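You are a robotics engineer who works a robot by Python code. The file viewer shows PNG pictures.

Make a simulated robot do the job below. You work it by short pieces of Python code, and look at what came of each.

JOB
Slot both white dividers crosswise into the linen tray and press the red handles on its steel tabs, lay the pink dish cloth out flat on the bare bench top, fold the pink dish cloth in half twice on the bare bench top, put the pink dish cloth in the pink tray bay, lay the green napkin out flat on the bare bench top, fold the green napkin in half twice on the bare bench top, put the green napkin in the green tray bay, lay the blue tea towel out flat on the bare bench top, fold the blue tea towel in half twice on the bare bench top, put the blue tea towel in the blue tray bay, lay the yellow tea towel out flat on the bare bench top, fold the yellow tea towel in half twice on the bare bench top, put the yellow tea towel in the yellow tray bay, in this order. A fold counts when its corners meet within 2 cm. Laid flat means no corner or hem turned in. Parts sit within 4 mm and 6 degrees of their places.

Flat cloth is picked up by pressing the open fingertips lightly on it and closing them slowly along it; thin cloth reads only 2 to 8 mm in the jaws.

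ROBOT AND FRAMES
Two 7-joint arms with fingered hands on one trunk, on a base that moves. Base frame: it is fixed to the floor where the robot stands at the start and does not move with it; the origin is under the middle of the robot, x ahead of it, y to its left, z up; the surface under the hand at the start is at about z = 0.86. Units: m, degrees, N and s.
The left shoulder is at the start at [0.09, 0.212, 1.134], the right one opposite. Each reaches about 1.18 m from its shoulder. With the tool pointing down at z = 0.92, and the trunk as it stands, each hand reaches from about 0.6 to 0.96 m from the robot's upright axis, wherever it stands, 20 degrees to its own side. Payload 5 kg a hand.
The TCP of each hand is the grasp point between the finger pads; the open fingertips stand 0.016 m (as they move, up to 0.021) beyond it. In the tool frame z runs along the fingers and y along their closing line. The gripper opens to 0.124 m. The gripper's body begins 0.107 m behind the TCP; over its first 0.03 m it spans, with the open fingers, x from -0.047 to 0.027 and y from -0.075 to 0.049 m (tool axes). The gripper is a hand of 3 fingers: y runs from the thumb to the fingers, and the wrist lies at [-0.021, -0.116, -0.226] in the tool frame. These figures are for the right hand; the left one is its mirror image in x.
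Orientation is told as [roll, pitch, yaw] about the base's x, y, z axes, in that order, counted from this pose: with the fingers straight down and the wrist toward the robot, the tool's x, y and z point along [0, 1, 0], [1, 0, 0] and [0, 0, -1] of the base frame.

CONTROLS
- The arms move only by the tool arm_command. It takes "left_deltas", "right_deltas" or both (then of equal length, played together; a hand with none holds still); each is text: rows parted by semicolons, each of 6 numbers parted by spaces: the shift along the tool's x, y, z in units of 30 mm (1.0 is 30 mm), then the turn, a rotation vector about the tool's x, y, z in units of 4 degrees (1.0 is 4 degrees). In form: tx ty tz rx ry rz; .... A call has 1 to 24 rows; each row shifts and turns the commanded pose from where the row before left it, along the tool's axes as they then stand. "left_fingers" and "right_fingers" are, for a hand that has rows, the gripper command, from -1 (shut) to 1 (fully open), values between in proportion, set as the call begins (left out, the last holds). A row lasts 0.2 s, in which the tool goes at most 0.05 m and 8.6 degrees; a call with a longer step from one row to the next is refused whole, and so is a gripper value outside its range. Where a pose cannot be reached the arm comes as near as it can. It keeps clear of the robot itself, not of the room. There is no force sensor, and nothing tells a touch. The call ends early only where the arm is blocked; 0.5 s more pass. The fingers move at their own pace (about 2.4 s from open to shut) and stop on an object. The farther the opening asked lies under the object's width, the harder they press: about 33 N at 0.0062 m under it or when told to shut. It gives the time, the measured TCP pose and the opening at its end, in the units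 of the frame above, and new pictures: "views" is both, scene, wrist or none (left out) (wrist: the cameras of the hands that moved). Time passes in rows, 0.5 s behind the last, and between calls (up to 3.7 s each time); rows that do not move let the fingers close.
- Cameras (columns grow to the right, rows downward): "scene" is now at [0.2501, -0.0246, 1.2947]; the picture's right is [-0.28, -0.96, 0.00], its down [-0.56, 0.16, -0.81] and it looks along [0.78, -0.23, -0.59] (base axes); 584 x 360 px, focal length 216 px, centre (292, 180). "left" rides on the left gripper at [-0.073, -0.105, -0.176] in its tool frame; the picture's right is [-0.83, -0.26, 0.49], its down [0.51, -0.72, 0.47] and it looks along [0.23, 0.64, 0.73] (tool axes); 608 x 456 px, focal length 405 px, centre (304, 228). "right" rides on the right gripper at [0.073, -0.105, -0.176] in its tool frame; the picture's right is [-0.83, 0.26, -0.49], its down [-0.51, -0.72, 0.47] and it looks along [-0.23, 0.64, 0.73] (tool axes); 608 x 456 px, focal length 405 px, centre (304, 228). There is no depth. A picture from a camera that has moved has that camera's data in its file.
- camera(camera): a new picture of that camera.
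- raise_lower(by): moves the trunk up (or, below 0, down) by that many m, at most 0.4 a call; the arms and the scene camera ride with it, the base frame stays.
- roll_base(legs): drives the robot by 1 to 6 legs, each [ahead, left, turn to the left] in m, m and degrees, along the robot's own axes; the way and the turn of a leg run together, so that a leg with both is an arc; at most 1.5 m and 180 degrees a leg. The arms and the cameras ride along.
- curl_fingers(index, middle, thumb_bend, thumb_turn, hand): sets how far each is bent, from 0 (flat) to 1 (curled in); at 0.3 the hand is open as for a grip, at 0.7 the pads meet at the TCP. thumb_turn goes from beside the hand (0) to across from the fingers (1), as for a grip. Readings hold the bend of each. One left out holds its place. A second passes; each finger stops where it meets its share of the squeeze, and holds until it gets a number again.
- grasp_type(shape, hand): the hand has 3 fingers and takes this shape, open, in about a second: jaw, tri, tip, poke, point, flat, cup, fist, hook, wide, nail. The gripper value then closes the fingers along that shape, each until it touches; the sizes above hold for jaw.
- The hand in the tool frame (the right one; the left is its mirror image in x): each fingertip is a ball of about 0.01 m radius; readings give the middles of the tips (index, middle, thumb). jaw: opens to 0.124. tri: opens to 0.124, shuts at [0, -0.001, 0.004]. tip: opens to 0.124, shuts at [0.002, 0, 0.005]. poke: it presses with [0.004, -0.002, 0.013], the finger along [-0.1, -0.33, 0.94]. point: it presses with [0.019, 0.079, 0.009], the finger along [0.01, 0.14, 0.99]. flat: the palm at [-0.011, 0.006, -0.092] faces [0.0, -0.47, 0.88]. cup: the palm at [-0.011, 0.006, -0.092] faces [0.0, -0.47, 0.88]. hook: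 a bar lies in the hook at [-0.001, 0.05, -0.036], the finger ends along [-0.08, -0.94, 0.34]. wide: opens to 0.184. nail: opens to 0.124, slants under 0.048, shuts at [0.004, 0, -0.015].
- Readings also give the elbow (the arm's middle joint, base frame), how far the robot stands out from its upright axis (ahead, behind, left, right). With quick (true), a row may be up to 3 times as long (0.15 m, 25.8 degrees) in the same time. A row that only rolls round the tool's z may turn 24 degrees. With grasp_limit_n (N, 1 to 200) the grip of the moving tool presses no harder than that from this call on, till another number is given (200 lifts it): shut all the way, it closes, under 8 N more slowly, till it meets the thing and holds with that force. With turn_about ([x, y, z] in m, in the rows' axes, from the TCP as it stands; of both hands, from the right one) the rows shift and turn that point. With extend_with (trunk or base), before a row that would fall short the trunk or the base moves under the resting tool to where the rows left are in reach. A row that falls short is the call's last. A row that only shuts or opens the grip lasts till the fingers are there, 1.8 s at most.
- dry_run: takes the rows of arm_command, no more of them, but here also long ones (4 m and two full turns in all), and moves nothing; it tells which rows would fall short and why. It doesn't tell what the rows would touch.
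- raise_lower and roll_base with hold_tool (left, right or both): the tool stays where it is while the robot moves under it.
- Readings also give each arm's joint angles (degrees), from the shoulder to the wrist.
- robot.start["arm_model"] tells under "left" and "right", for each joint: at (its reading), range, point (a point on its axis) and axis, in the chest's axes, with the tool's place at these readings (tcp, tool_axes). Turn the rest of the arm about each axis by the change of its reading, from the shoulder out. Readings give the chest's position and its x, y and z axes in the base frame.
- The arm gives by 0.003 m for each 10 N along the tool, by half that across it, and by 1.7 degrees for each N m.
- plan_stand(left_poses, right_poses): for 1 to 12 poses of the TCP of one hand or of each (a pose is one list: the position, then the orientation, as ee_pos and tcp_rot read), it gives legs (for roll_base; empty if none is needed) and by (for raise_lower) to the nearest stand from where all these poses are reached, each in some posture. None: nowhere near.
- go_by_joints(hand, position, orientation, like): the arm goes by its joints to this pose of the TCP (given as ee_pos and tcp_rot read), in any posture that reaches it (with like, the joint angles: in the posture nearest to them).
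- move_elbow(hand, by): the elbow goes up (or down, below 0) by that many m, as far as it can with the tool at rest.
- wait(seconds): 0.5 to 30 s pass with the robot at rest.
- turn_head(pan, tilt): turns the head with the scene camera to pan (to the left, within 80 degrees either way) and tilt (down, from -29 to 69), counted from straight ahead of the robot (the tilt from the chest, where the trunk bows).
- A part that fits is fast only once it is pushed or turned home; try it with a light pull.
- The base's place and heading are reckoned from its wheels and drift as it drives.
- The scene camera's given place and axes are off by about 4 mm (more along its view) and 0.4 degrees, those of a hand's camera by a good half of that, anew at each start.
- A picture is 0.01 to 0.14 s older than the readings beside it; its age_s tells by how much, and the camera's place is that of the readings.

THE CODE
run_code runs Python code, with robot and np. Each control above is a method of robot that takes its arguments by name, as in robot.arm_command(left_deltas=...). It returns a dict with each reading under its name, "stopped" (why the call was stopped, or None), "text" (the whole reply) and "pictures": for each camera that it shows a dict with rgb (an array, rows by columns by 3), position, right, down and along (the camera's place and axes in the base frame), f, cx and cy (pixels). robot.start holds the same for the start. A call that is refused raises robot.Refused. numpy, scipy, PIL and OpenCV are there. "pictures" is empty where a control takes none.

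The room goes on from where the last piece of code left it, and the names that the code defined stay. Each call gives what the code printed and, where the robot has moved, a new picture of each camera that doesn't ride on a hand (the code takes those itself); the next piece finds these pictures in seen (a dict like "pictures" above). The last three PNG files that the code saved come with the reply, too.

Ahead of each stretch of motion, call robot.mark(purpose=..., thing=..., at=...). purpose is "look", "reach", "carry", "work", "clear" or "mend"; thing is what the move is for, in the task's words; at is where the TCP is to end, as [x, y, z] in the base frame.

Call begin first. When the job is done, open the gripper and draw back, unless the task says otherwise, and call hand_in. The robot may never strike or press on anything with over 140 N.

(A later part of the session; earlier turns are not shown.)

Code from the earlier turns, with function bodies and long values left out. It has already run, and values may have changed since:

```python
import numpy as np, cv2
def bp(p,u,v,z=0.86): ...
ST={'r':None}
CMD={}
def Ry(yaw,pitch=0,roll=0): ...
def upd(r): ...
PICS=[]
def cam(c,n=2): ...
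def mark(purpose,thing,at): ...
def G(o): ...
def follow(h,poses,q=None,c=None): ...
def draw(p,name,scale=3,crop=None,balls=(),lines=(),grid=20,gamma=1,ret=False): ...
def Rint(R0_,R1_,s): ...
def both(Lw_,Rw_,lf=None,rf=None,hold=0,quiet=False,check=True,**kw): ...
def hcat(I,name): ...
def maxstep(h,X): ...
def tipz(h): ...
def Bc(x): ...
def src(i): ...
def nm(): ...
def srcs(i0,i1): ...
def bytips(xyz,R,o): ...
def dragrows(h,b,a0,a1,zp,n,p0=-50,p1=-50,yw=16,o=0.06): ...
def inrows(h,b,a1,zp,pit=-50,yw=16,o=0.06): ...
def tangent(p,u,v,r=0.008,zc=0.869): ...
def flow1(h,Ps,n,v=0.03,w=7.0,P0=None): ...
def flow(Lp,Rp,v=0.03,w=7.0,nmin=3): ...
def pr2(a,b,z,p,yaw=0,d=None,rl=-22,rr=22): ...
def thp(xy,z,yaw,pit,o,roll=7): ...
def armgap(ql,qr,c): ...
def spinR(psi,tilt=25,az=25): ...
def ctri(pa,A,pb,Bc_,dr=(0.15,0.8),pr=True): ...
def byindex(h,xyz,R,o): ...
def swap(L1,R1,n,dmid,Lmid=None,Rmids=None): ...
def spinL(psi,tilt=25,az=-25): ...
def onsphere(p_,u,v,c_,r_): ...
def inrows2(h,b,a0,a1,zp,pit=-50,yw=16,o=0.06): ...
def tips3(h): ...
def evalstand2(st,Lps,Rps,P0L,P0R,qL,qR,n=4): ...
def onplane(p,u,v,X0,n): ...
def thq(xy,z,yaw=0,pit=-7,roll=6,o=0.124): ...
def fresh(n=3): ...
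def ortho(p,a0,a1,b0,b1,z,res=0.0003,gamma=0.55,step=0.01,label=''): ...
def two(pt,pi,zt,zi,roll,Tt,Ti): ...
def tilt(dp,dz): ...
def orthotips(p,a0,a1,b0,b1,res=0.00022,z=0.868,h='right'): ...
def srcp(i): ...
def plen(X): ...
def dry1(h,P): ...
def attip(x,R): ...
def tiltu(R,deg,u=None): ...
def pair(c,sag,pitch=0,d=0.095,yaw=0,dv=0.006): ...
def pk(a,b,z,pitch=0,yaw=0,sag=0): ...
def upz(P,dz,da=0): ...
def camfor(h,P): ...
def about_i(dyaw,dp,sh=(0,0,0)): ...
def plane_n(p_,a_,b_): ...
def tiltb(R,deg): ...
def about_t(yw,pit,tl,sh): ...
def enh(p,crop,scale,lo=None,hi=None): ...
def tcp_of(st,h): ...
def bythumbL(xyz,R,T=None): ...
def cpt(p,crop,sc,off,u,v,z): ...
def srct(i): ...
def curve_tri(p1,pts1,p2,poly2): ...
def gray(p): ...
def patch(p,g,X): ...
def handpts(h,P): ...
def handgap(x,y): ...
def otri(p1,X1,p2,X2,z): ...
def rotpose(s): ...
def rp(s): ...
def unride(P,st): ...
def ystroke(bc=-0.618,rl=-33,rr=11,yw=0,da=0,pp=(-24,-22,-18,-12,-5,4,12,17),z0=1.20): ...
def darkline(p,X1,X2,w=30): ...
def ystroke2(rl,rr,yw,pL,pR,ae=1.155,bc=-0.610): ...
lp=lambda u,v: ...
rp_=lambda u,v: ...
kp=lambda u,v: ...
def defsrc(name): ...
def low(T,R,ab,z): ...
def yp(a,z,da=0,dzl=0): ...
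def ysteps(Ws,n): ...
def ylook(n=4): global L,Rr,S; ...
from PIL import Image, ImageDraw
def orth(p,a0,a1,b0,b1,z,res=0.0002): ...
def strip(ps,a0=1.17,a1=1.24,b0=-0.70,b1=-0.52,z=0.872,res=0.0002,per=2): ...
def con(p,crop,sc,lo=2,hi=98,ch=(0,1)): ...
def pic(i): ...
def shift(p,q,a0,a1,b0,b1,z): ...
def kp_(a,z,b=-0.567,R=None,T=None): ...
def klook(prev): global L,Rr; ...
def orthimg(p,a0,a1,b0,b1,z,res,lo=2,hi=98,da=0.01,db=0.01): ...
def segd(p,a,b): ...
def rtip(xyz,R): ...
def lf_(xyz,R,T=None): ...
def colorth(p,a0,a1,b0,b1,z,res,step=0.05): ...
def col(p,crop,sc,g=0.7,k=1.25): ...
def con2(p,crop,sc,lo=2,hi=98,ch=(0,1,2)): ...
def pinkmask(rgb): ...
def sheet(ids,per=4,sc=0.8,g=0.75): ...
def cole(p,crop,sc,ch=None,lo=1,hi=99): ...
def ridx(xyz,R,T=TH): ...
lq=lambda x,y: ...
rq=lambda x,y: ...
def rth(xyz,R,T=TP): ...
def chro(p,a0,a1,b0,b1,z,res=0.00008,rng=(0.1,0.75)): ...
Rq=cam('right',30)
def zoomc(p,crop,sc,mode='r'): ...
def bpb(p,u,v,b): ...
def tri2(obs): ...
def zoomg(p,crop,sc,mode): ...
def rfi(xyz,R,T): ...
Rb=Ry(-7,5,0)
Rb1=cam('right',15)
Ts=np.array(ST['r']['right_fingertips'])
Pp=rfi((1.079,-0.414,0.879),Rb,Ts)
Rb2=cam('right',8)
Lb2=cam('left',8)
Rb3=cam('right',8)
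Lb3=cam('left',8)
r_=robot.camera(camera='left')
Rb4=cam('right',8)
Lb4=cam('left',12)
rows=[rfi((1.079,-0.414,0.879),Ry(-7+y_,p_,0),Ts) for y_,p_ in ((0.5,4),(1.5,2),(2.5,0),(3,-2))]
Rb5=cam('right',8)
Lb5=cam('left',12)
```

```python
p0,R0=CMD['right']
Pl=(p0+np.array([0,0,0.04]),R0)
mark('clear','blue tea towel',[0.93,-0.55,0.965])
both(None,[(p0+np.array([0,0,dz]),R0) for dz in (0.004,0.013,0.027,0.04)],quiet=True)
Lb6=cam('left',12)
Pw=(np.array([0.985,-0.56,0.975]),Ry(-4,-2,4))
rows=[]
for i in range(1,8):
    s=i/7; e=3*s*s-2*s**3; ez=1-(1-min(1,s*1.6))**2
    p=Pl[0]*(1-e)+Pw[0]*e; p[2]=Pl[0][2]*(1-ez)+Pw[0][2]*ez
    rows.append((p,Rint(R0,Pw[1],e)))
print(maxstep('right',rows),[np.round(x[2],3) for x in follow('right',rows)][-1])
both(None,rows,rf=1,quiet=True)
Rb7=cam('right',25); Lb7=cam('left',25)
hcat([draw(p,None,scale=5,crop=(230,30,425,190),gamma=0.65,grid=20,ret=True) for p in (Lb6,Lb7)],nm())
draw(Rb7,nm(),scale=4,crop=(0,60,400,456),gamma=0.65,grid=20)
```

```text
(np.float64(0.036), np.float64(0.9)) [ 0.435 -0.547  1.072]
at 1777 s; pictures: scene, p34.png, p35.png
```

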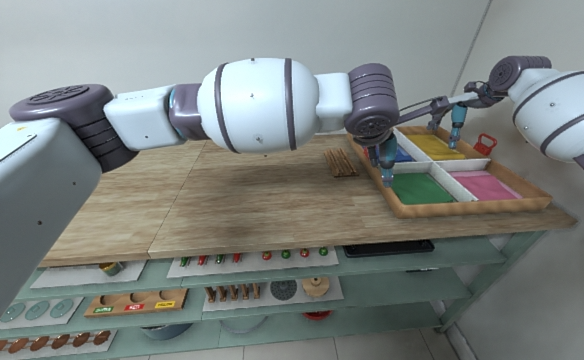

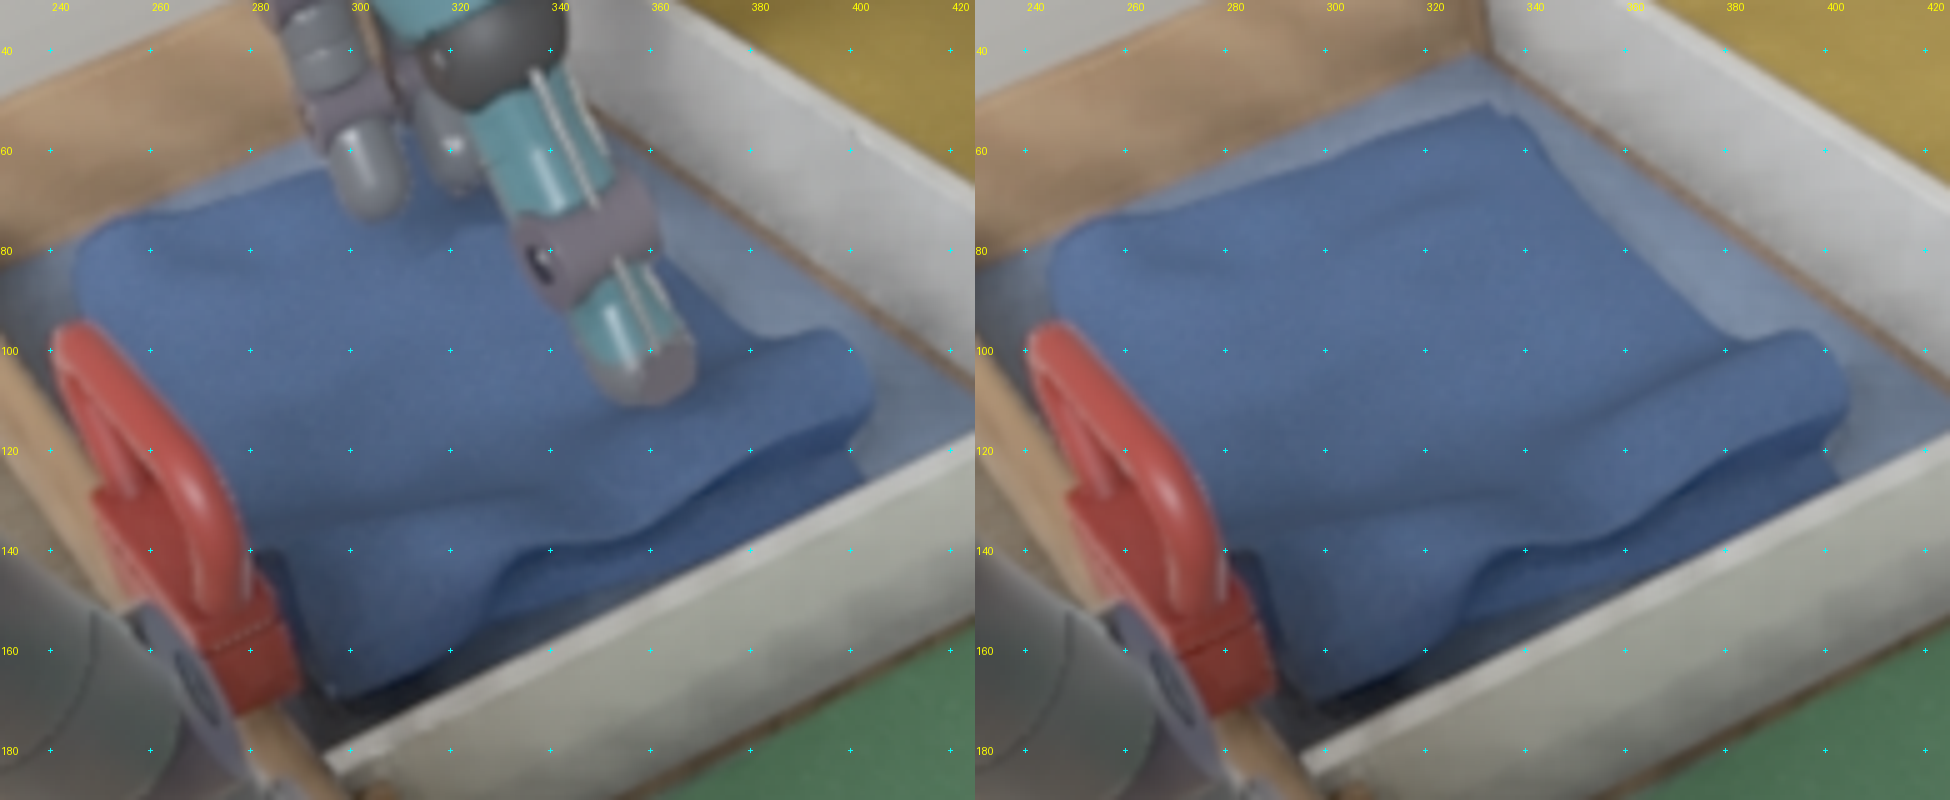

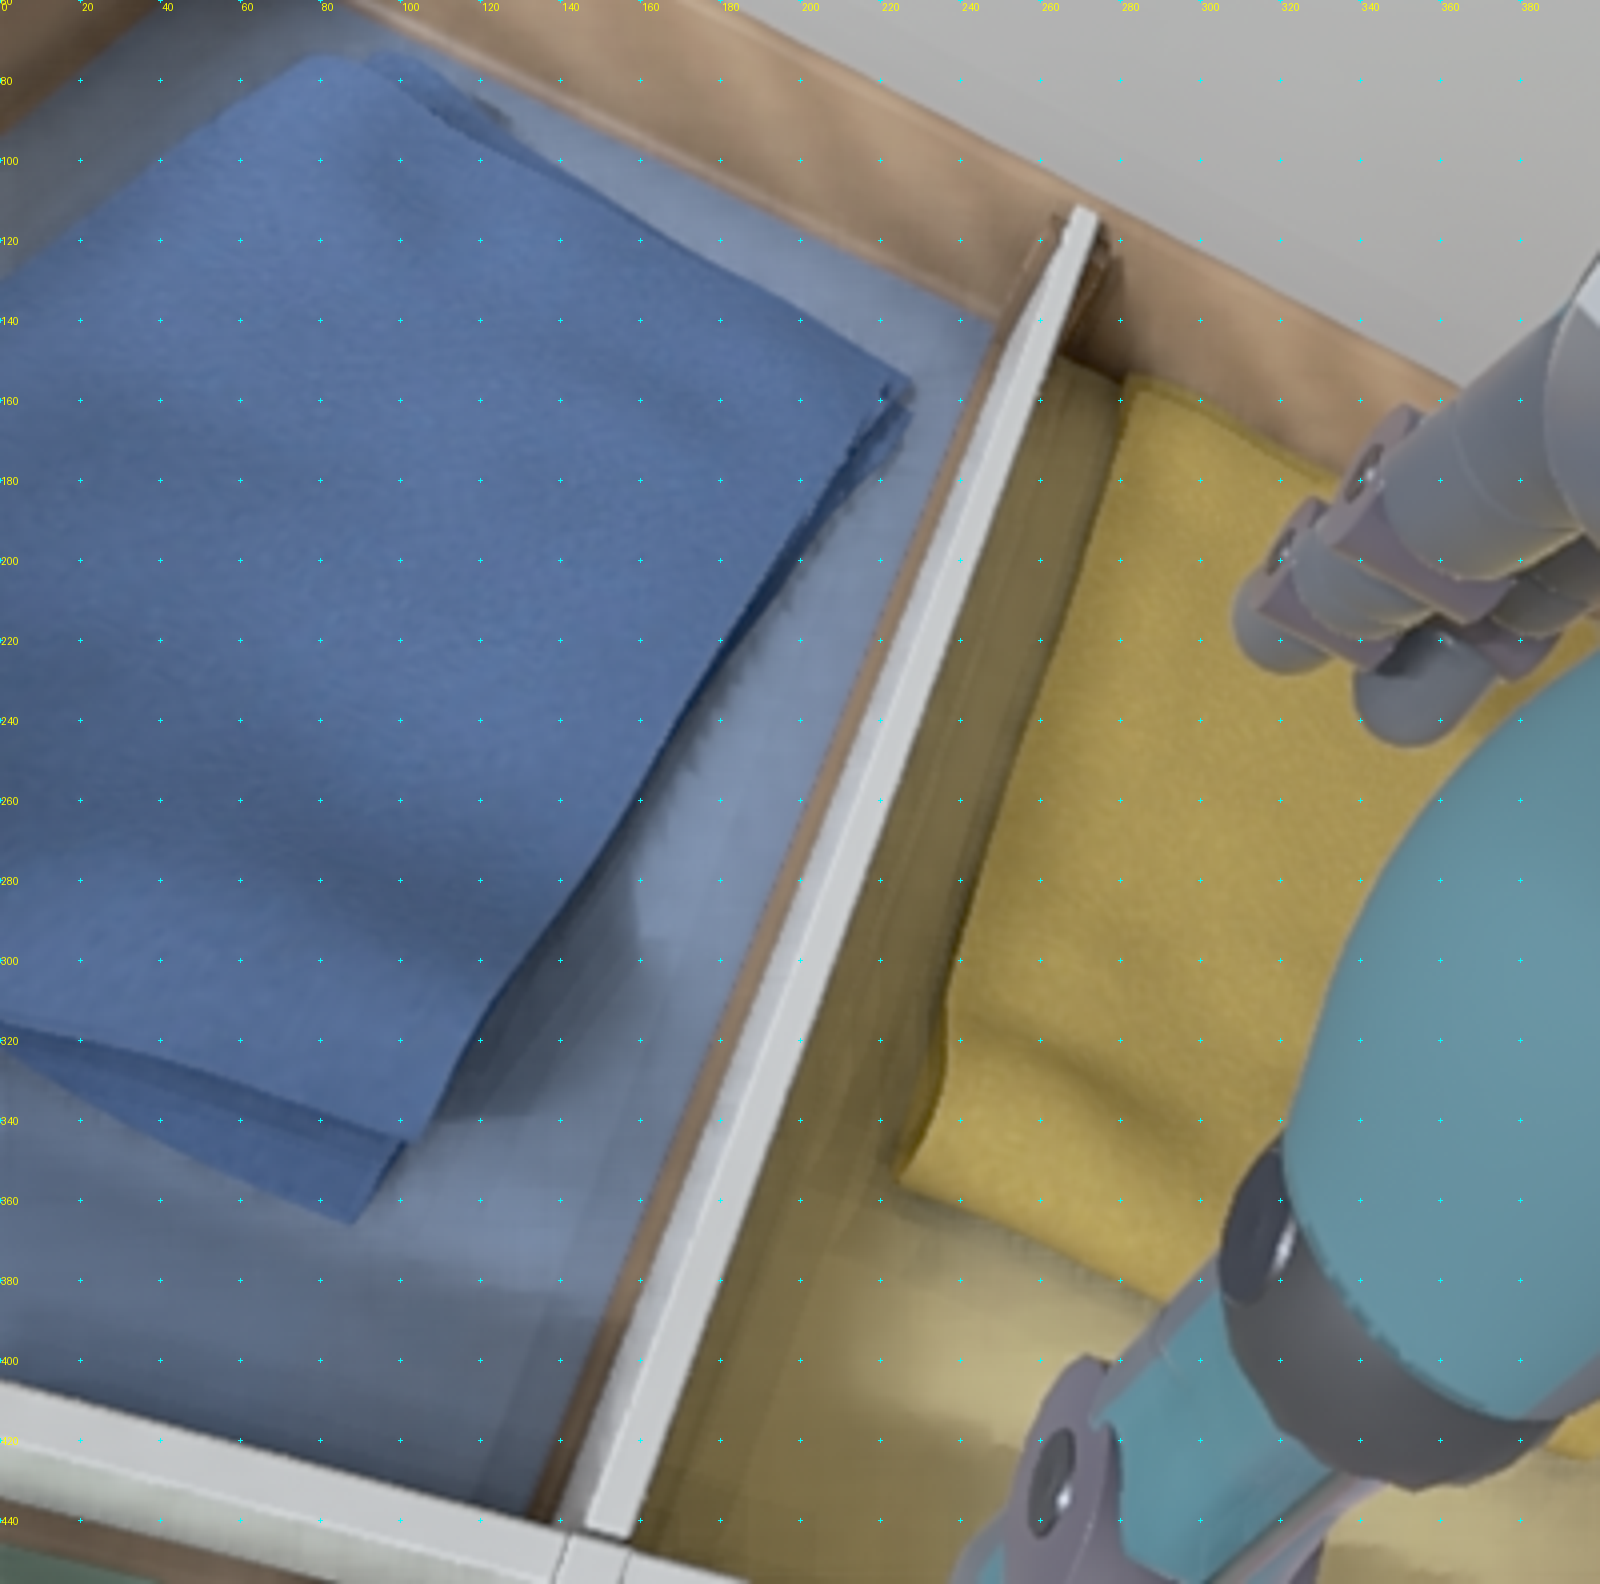

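```python
Rb8=cam('right',60)
def zoomb(p,crop,sc,mode):
    x0,y0,x1,y1=crop; im=np.asarray(p['rgb'],float)[y0:y1,x0:x1]
    g=np.log(im[...,0]+2) if mode=='r' else np.log(im[...,2]+2)-np.log(im[...,0]+2)
    lo,hi=np.percentile(g,[1,97]); g=((g-lo)/(hi-lo)).clip(0,1)
    q=dict(p); full=np.zeros(p['rgb'].shape); full[y0:y1,x0:x1]=g[...,None]*255; q['rgb']=full
    return draw(q,None,scale=sc,crop=crop,grid=10,ret=True)
hcat([zoomb(Rb8,(190,138,250,205),16,m) for m in 'rc'],nm())
hcat([zoomb(Rb8,(55,55,140,115),11,m) for m in 'rc'],nm())
X_,e=tri2([(Rb8,(105,345)),(Lb7,(405,109))]); print('nose',np.round(X_,4),e)
X_,e=tri2([(Rb8,(228,156)),(Lb7,(333.5,50.5))]); print('top corner',np.round(X_,4),e)
best=None
for uv in [(108,338),(112,330),(116,322),(120,315),(125,307)]:
    X_,e=tri2([(Rb8,uv),(Lb7,(394,96))]); print('crest',uv,np.round(X_,4),e)
print('crease',np.round(bp(Rb8,88,366,0.869),4))
```

```text
nose [ 0.9622 -0.4693  0.8897] [0.6, 0.6]
top corner [ 1.1744 -0.4843  0.8691] [0.1, 0.1]
crest (108, 338) [ 0.9667 -0.4653  0.9043] [7.3, 7.3]
crest (112, 330) [ 0.9712 -0.4662  0.9019] [5.6, 5.6]
crest (116, 322) [ 0.9759 -0.4671  0.8996] [3.8, 3.8]
crest (120, 315) [ 0.9803 -0.4681  0.8974] [2.2, 2.2]
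crest (125, 307) [ 0.9856 -0.4695  0.8947] [0.3, 0.3]
crease [ 0.9534 -0.4653  0.869 ]
at 1777 s; pictures: p36.png, p37.png
```

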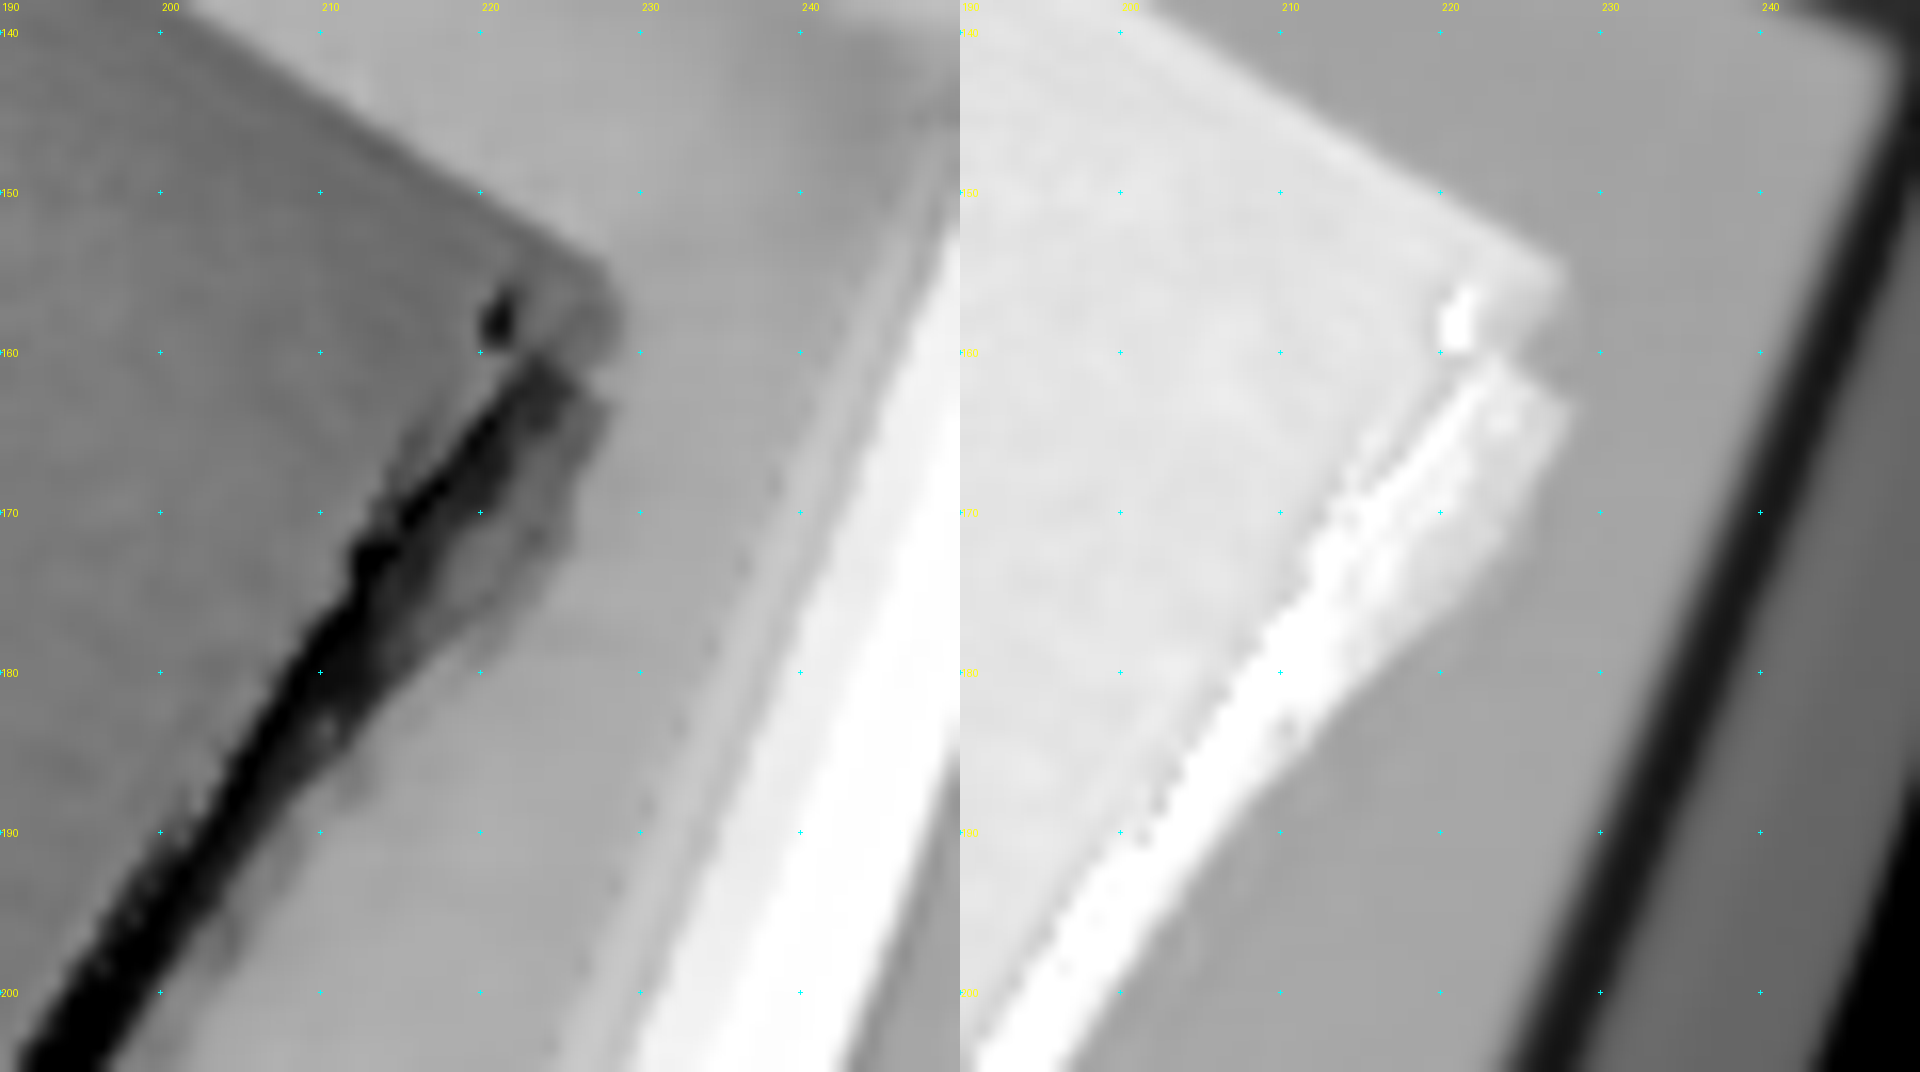

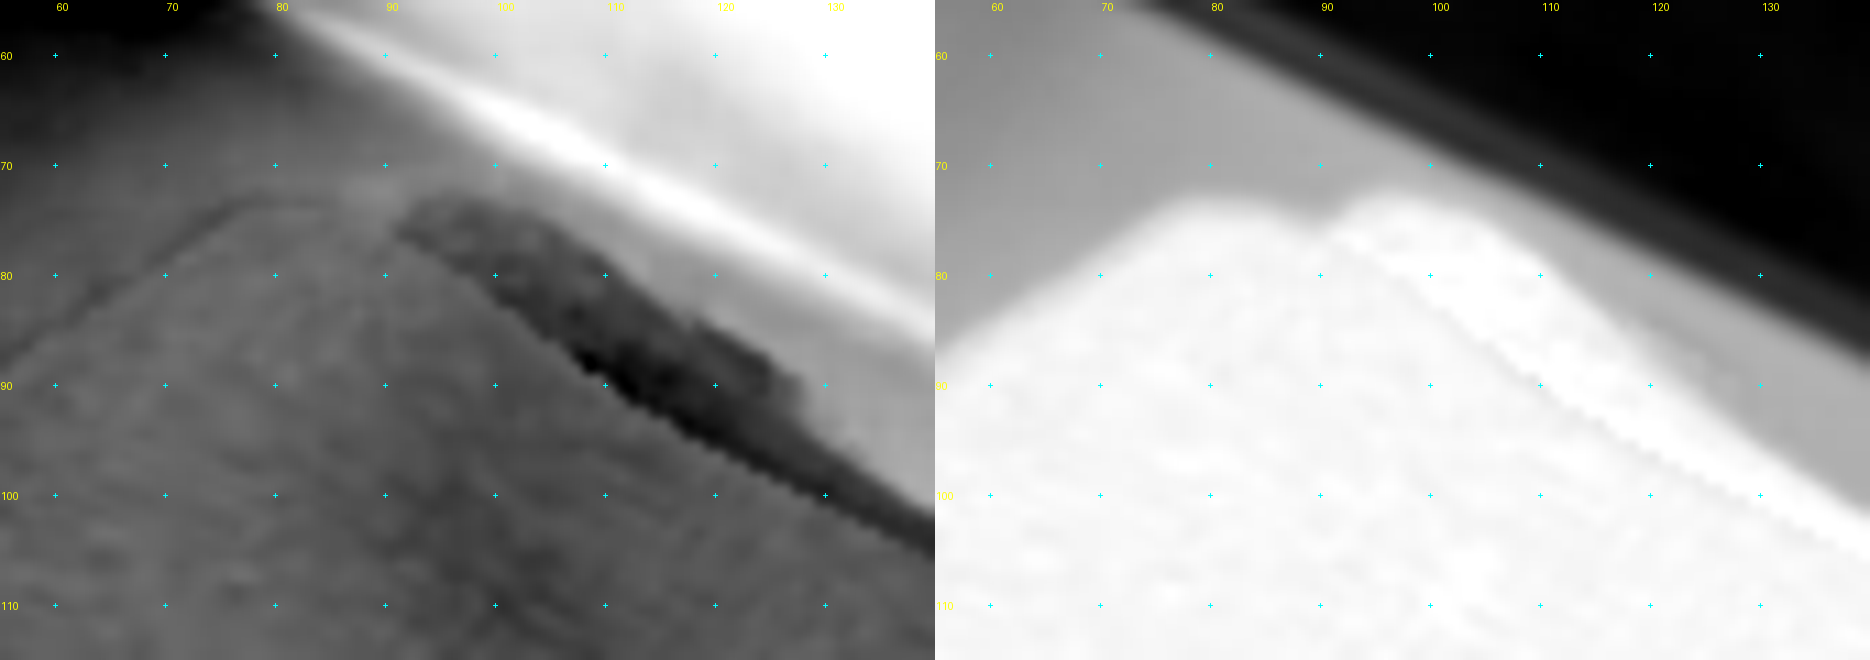

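```python
def og(p,a0,a1,b0,b1,z,res):
    a=np.arange(a1,a0,-res); b=np.arange(b1,b0,-res); AA,BB=np.meshgrid(a,b,indexing='ij')
    D=np.stack([AA,BB,np.full_like(AA,z)],-1)-p['position']; dz=D@p['along']
    u=(p['cx']+p['f']*(D@p['right'])/dz-0.5).astype(np.float32); v=(p['cy']+p['f']*(D@p['down'])/dz-0.5).astype(np.float32)
    import cv2
    g=cv2.remap(np.asarray(p['rgb'],np.float32),u,v,cv2.INTER_CUBIC,borderMode=cv2.BORDER_REPLICATE)
    lo,hi=np.percentile(g,[0.5,99.5]); I=Image.fromarray((((g-lo)/(hi-lo)).clip(0,1)**0.8*255).astype(np.uint8)); d_=ImageDraw.Draw(I)
    for aa in np.arange(np.ceil(a0*100)/100,a1,0.01):
        y=(a1-aa)/res; d_.text((0,y-5),'%.2f'%aa,fill=(255,255,0))
        for bb in np.arange(np.ceil(b0*100)/100,b1,0.01):
            x=(b1-bb)/res; d_.line([x-2,y,x+2,y],fill=(255,255,0)); d_.line([x,y-2,x,y+2],fill=(255,255,0))
    for bb in np.arange(np.ceil(b0*100)/100,b1,0.01): d_.text(((b1-bb)/res-12,0),'%.2f'%bb,fill=(255,255,0))
    return I
old=PICS[1119]; print(old['cam'],np.round(old['position'],3))
hcat([og(old,1.145,1.235,-0.52,-0.45,0.871,0.00011),og(Rq,1.125,1.215,-0.52,-0.45,0.871,0.00011),og(Rb8,1.115,1.205,-0.52,-0.45,0.871,0.00011)],nm())
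hcat([og(old,1.16,1.25,-0.40,-0.33,0.878,0.00011),og(Rb1,1.13,1.22,-0.39,-0.32,0.878,0.00011),og(Rb8,1.13,1.22,-0.39,-0.32,0.878,0.00011)],nm())
```

```text
right [ 1.043 -0.58   1.187]
at 1777 s; pictures: p38.png, p39.png
```

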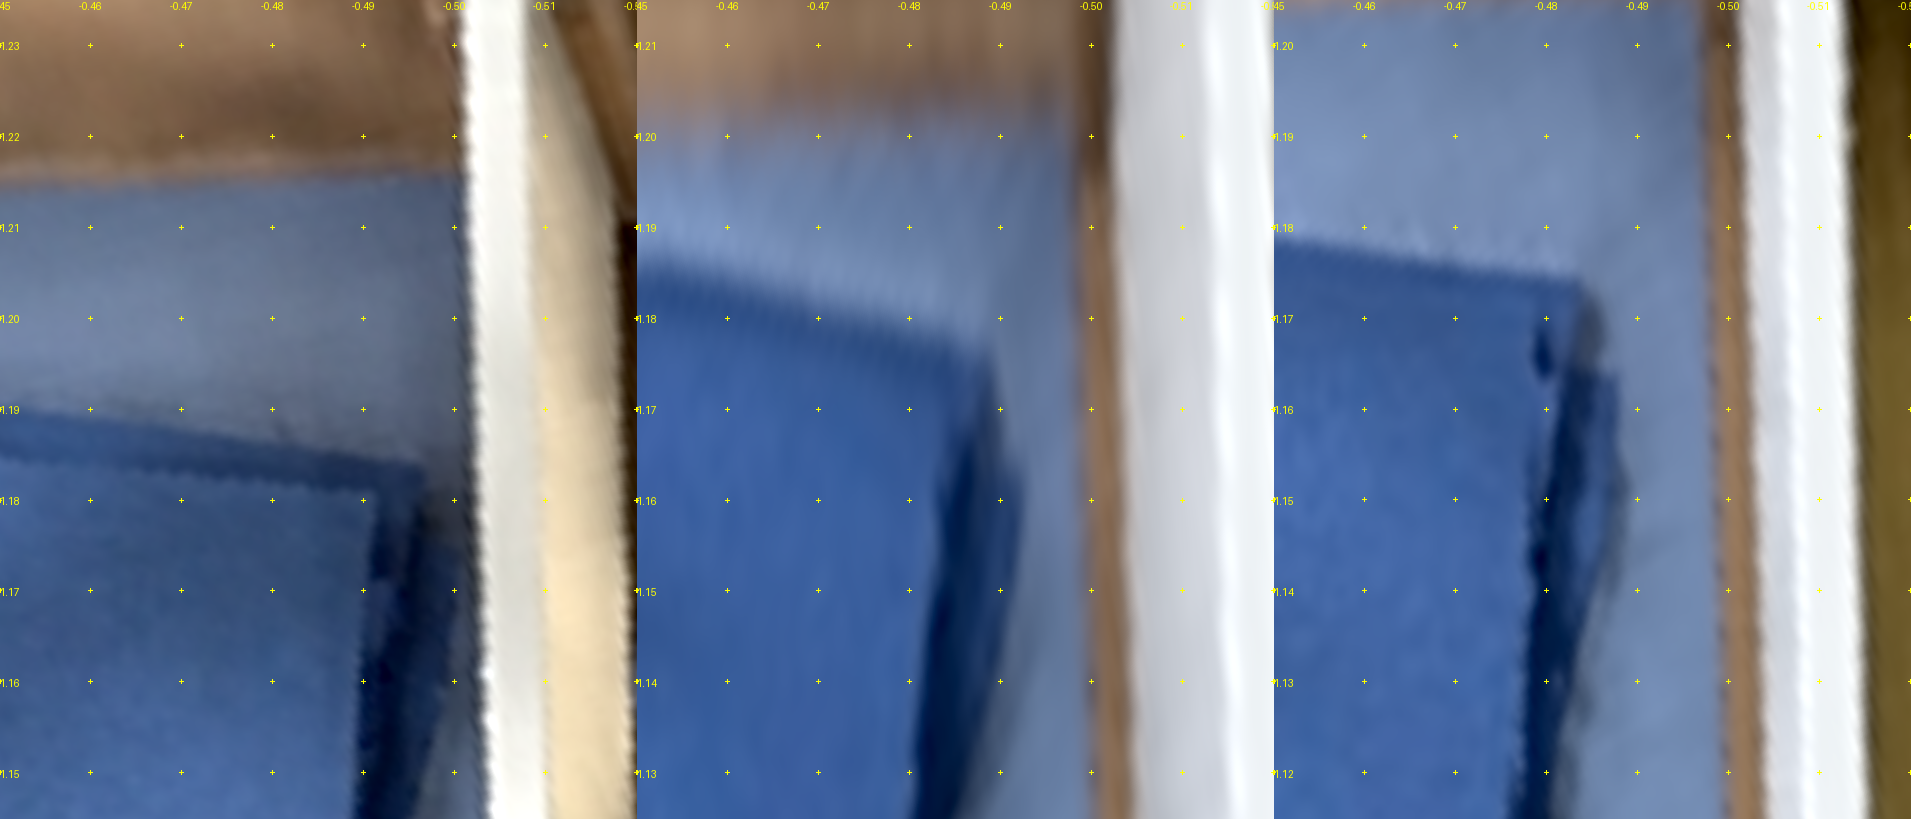

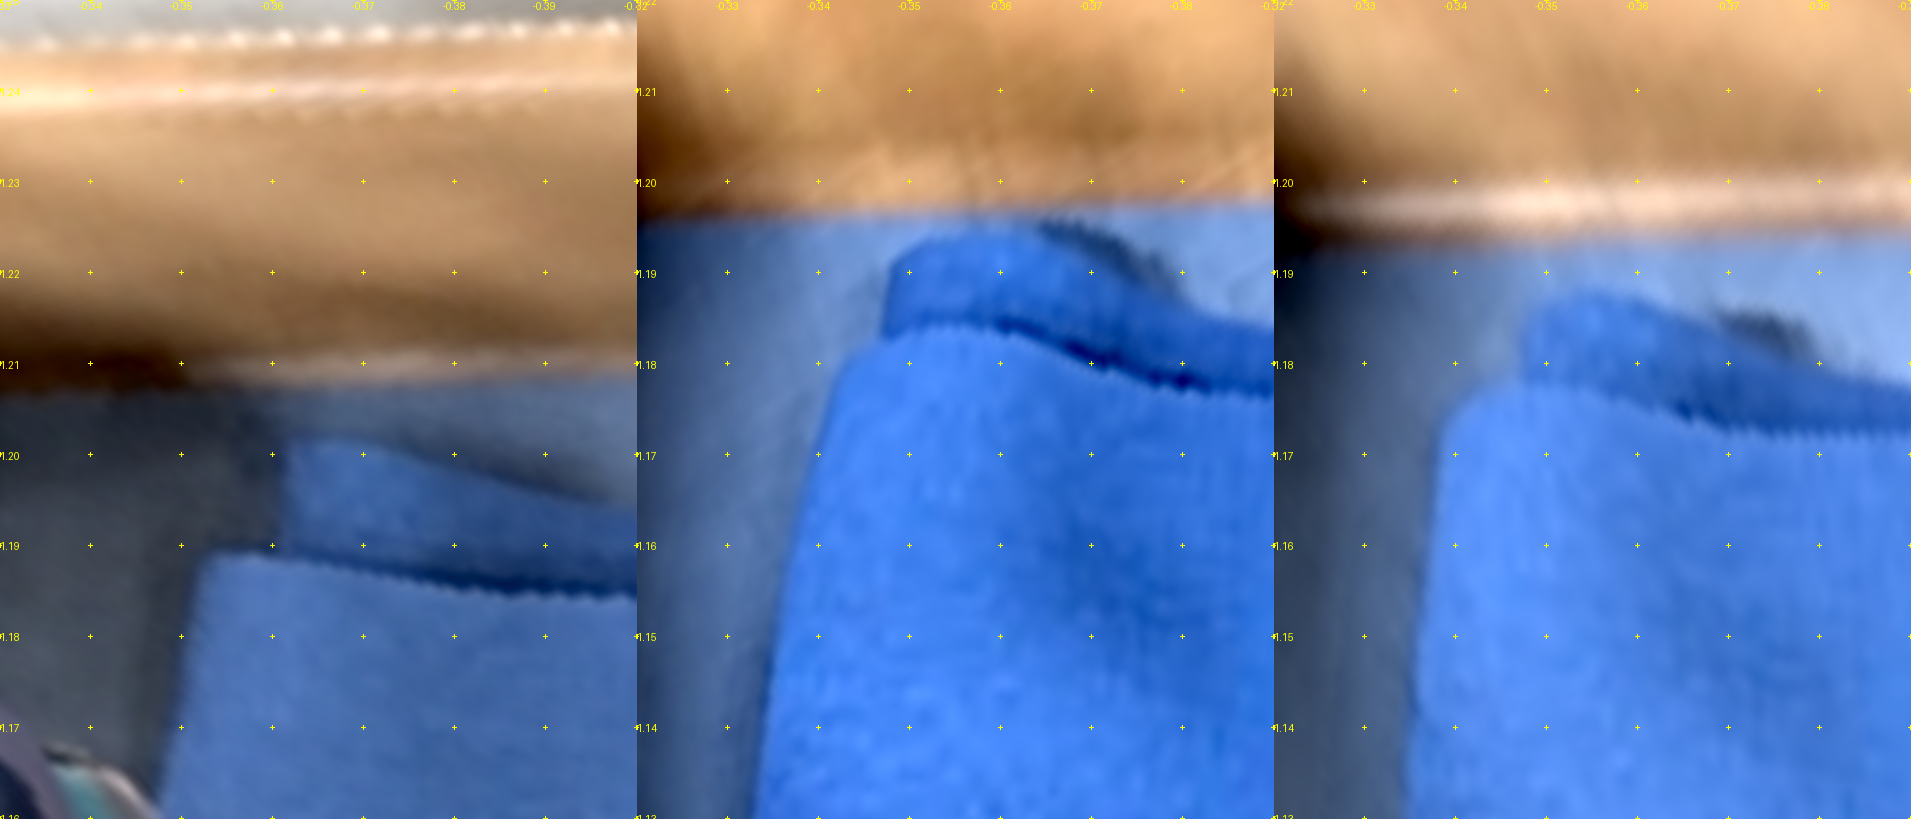

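```python
PRe=(np.array([0.72,-0.40,1.12]),Ry(0,-12,4)); PLe=(np.array([0.70,0.10,1.10]),Ry(-4,-12,-4))
A_,B_=flow([(np.array([0.725,-0.17,1.045]),Ry(-8,-4,-14)),PLe],[(np.array([0.92,-0.53,1.05]),Ry(-3,-6,4)),PRe],v=0.035)
print(len(A_),maxstep('left',A_),maxstep('right',B_))
FL=follow('left',A_); FR=follow('right',B_)
for x,y,pa,pb in list(zip(FL,FR,A_,B_))[::2]+[(FL[-1],FR[-1],A_[-1],B_[-1])]: print(np.round(pa[0],2),np.round(x[0]),round(float(x[1]),4),np.round(pb[0],2),np.round(y[0]),round(float(y[1]),4),np.round(y[2],3),round(handgap(pa,pb),3))
```

```text
14 (np.float64(0.033), np.float64(2.1)) (np.float64(0.031), np.float64(1.1))
[ 0.73 -0.24  1.  ] [128.  23. -86. 110.  59. -74.  95.] 0.0001 [ 0.98 -0.56  0.99] [110.  44. -51.  59.  66. -69.   6.] 0.0 [ 0.425 -0.557  1.074] 0.316
[ 0.73 -0.2   1.03] [131.  26. -86. 113.  60. -78.  94.] 0.0 [ 0.95 -0.54  1.02] [110.  48. -50.  67.  66. -71.  10.] 0.0 [ 0.401 -0.578  1.077] 0.329
[ 0.72 -0.15  1.05] [134.  31. -85. 118.  61. -81.  92.] 0.0 [ 0.91 -0.53  1.06] [109.  52. -49.  77.  67. -73.  15.] 0.0 [ 0.371 -0.6    1.081] 0.35
[ 0.72 -0.09  1.07] [136.  38. -85. 123.  62. -83.  90.] 0.0 [ 0.87 -0.5   1.08] [108.  57. -47.  88.  68. -75.  20.] 0.0 [ 0.339 -0.621  1.084] 0.357
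[ 0.71 -0.02  1.09] [138.  45. -85. 127.  63. -84.  87.] 0.0 [ 0.82 -0.47  1.1 ] [107.  61. -46.  99.  68. -76.  26.] 0.0 [ 0.305 -0.638  1.087] 0.364
[0.71 0.04 1.09] [139.  52. -84. 131.  63. -85.  84.] 0.0 [ 0.77 -0.44  1.11] [105.  65. -45. 108.  69. -77.  32.] 0.0 [ 0.275 -0.651  1.092] 0.374
[0.7  0.08 1.1 ] [140.  58. -84. 134.  63. -85.  81.] 0.0 [ 0.73 -0.41  1.12] [105.  68. -44. 115.  70. -77.  36.] 0.0 [ 0.253 -0.66   1.096] 0.385
[0.7 0.1 1.1] [140.  60. -84. 135.  63. -85.  79.] 0.0 [ 0.72 -0.4   1.12] [104.  69. -43. 117.  70. -77.  38.] 0.0 [ 0.246 -0.662  1.098] 0.39
at 1777 s; pictures: none, as the robot has not moved
```

```python
PLe=(np.array([0.74,0.08,1.10]),Ry(-4,-10,-4)); PRe=(np.array([0.73,-0.41,1.13]),Ry(0,-10,4))
A_,B_=flow([(np.array([0.735,-0.17,1.045]),Ry(-8,-4,-14)),PLe],[(np.array([0.92,-0.53,1.05]),Ry(-3,-6,4)),PRe],v=0.035)
mark('clear','linen tray',PRe[0])
both(A_,B_,lf=1,rf=1)
Sf=cam('scene',20); Rf=cam('right',20); Lf=cam('left',10)
draw(Sf,nm(),scale=6.5,crop=(300,100,584,250),gamma=0.85,grid=0)
draw(Rf,nm(),scale=2.8,gamma=0.75,grid=40)
draw(Lf,nm(),scale=2,gamma=0.75,grid=40)
```

```text
t 1780.5 stopped: None base [ 0.0456  0.0175 -6.8   ] chest z 1.1464
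  left [0.739  0.0801 1.102 ] [ -3.9 -10.   -4.2] open 0.1841 elb [0.49 0.55 1.22] q [140  55 -85 128  64 -84  77] err [-1.   0.1  2. ]
  right [ 0.7315 -0.4102  1.1287] [ 3.8 -9.8 -0.2] open 0.1237 elb [ 0.26 -0.66  1.1 ] q [107  66 -44 114  71 -81  35] err [ 1.5 -0.2 -1.3]
at 1781 s; pictures: scene, p0.png, p1.png, p2.png
```

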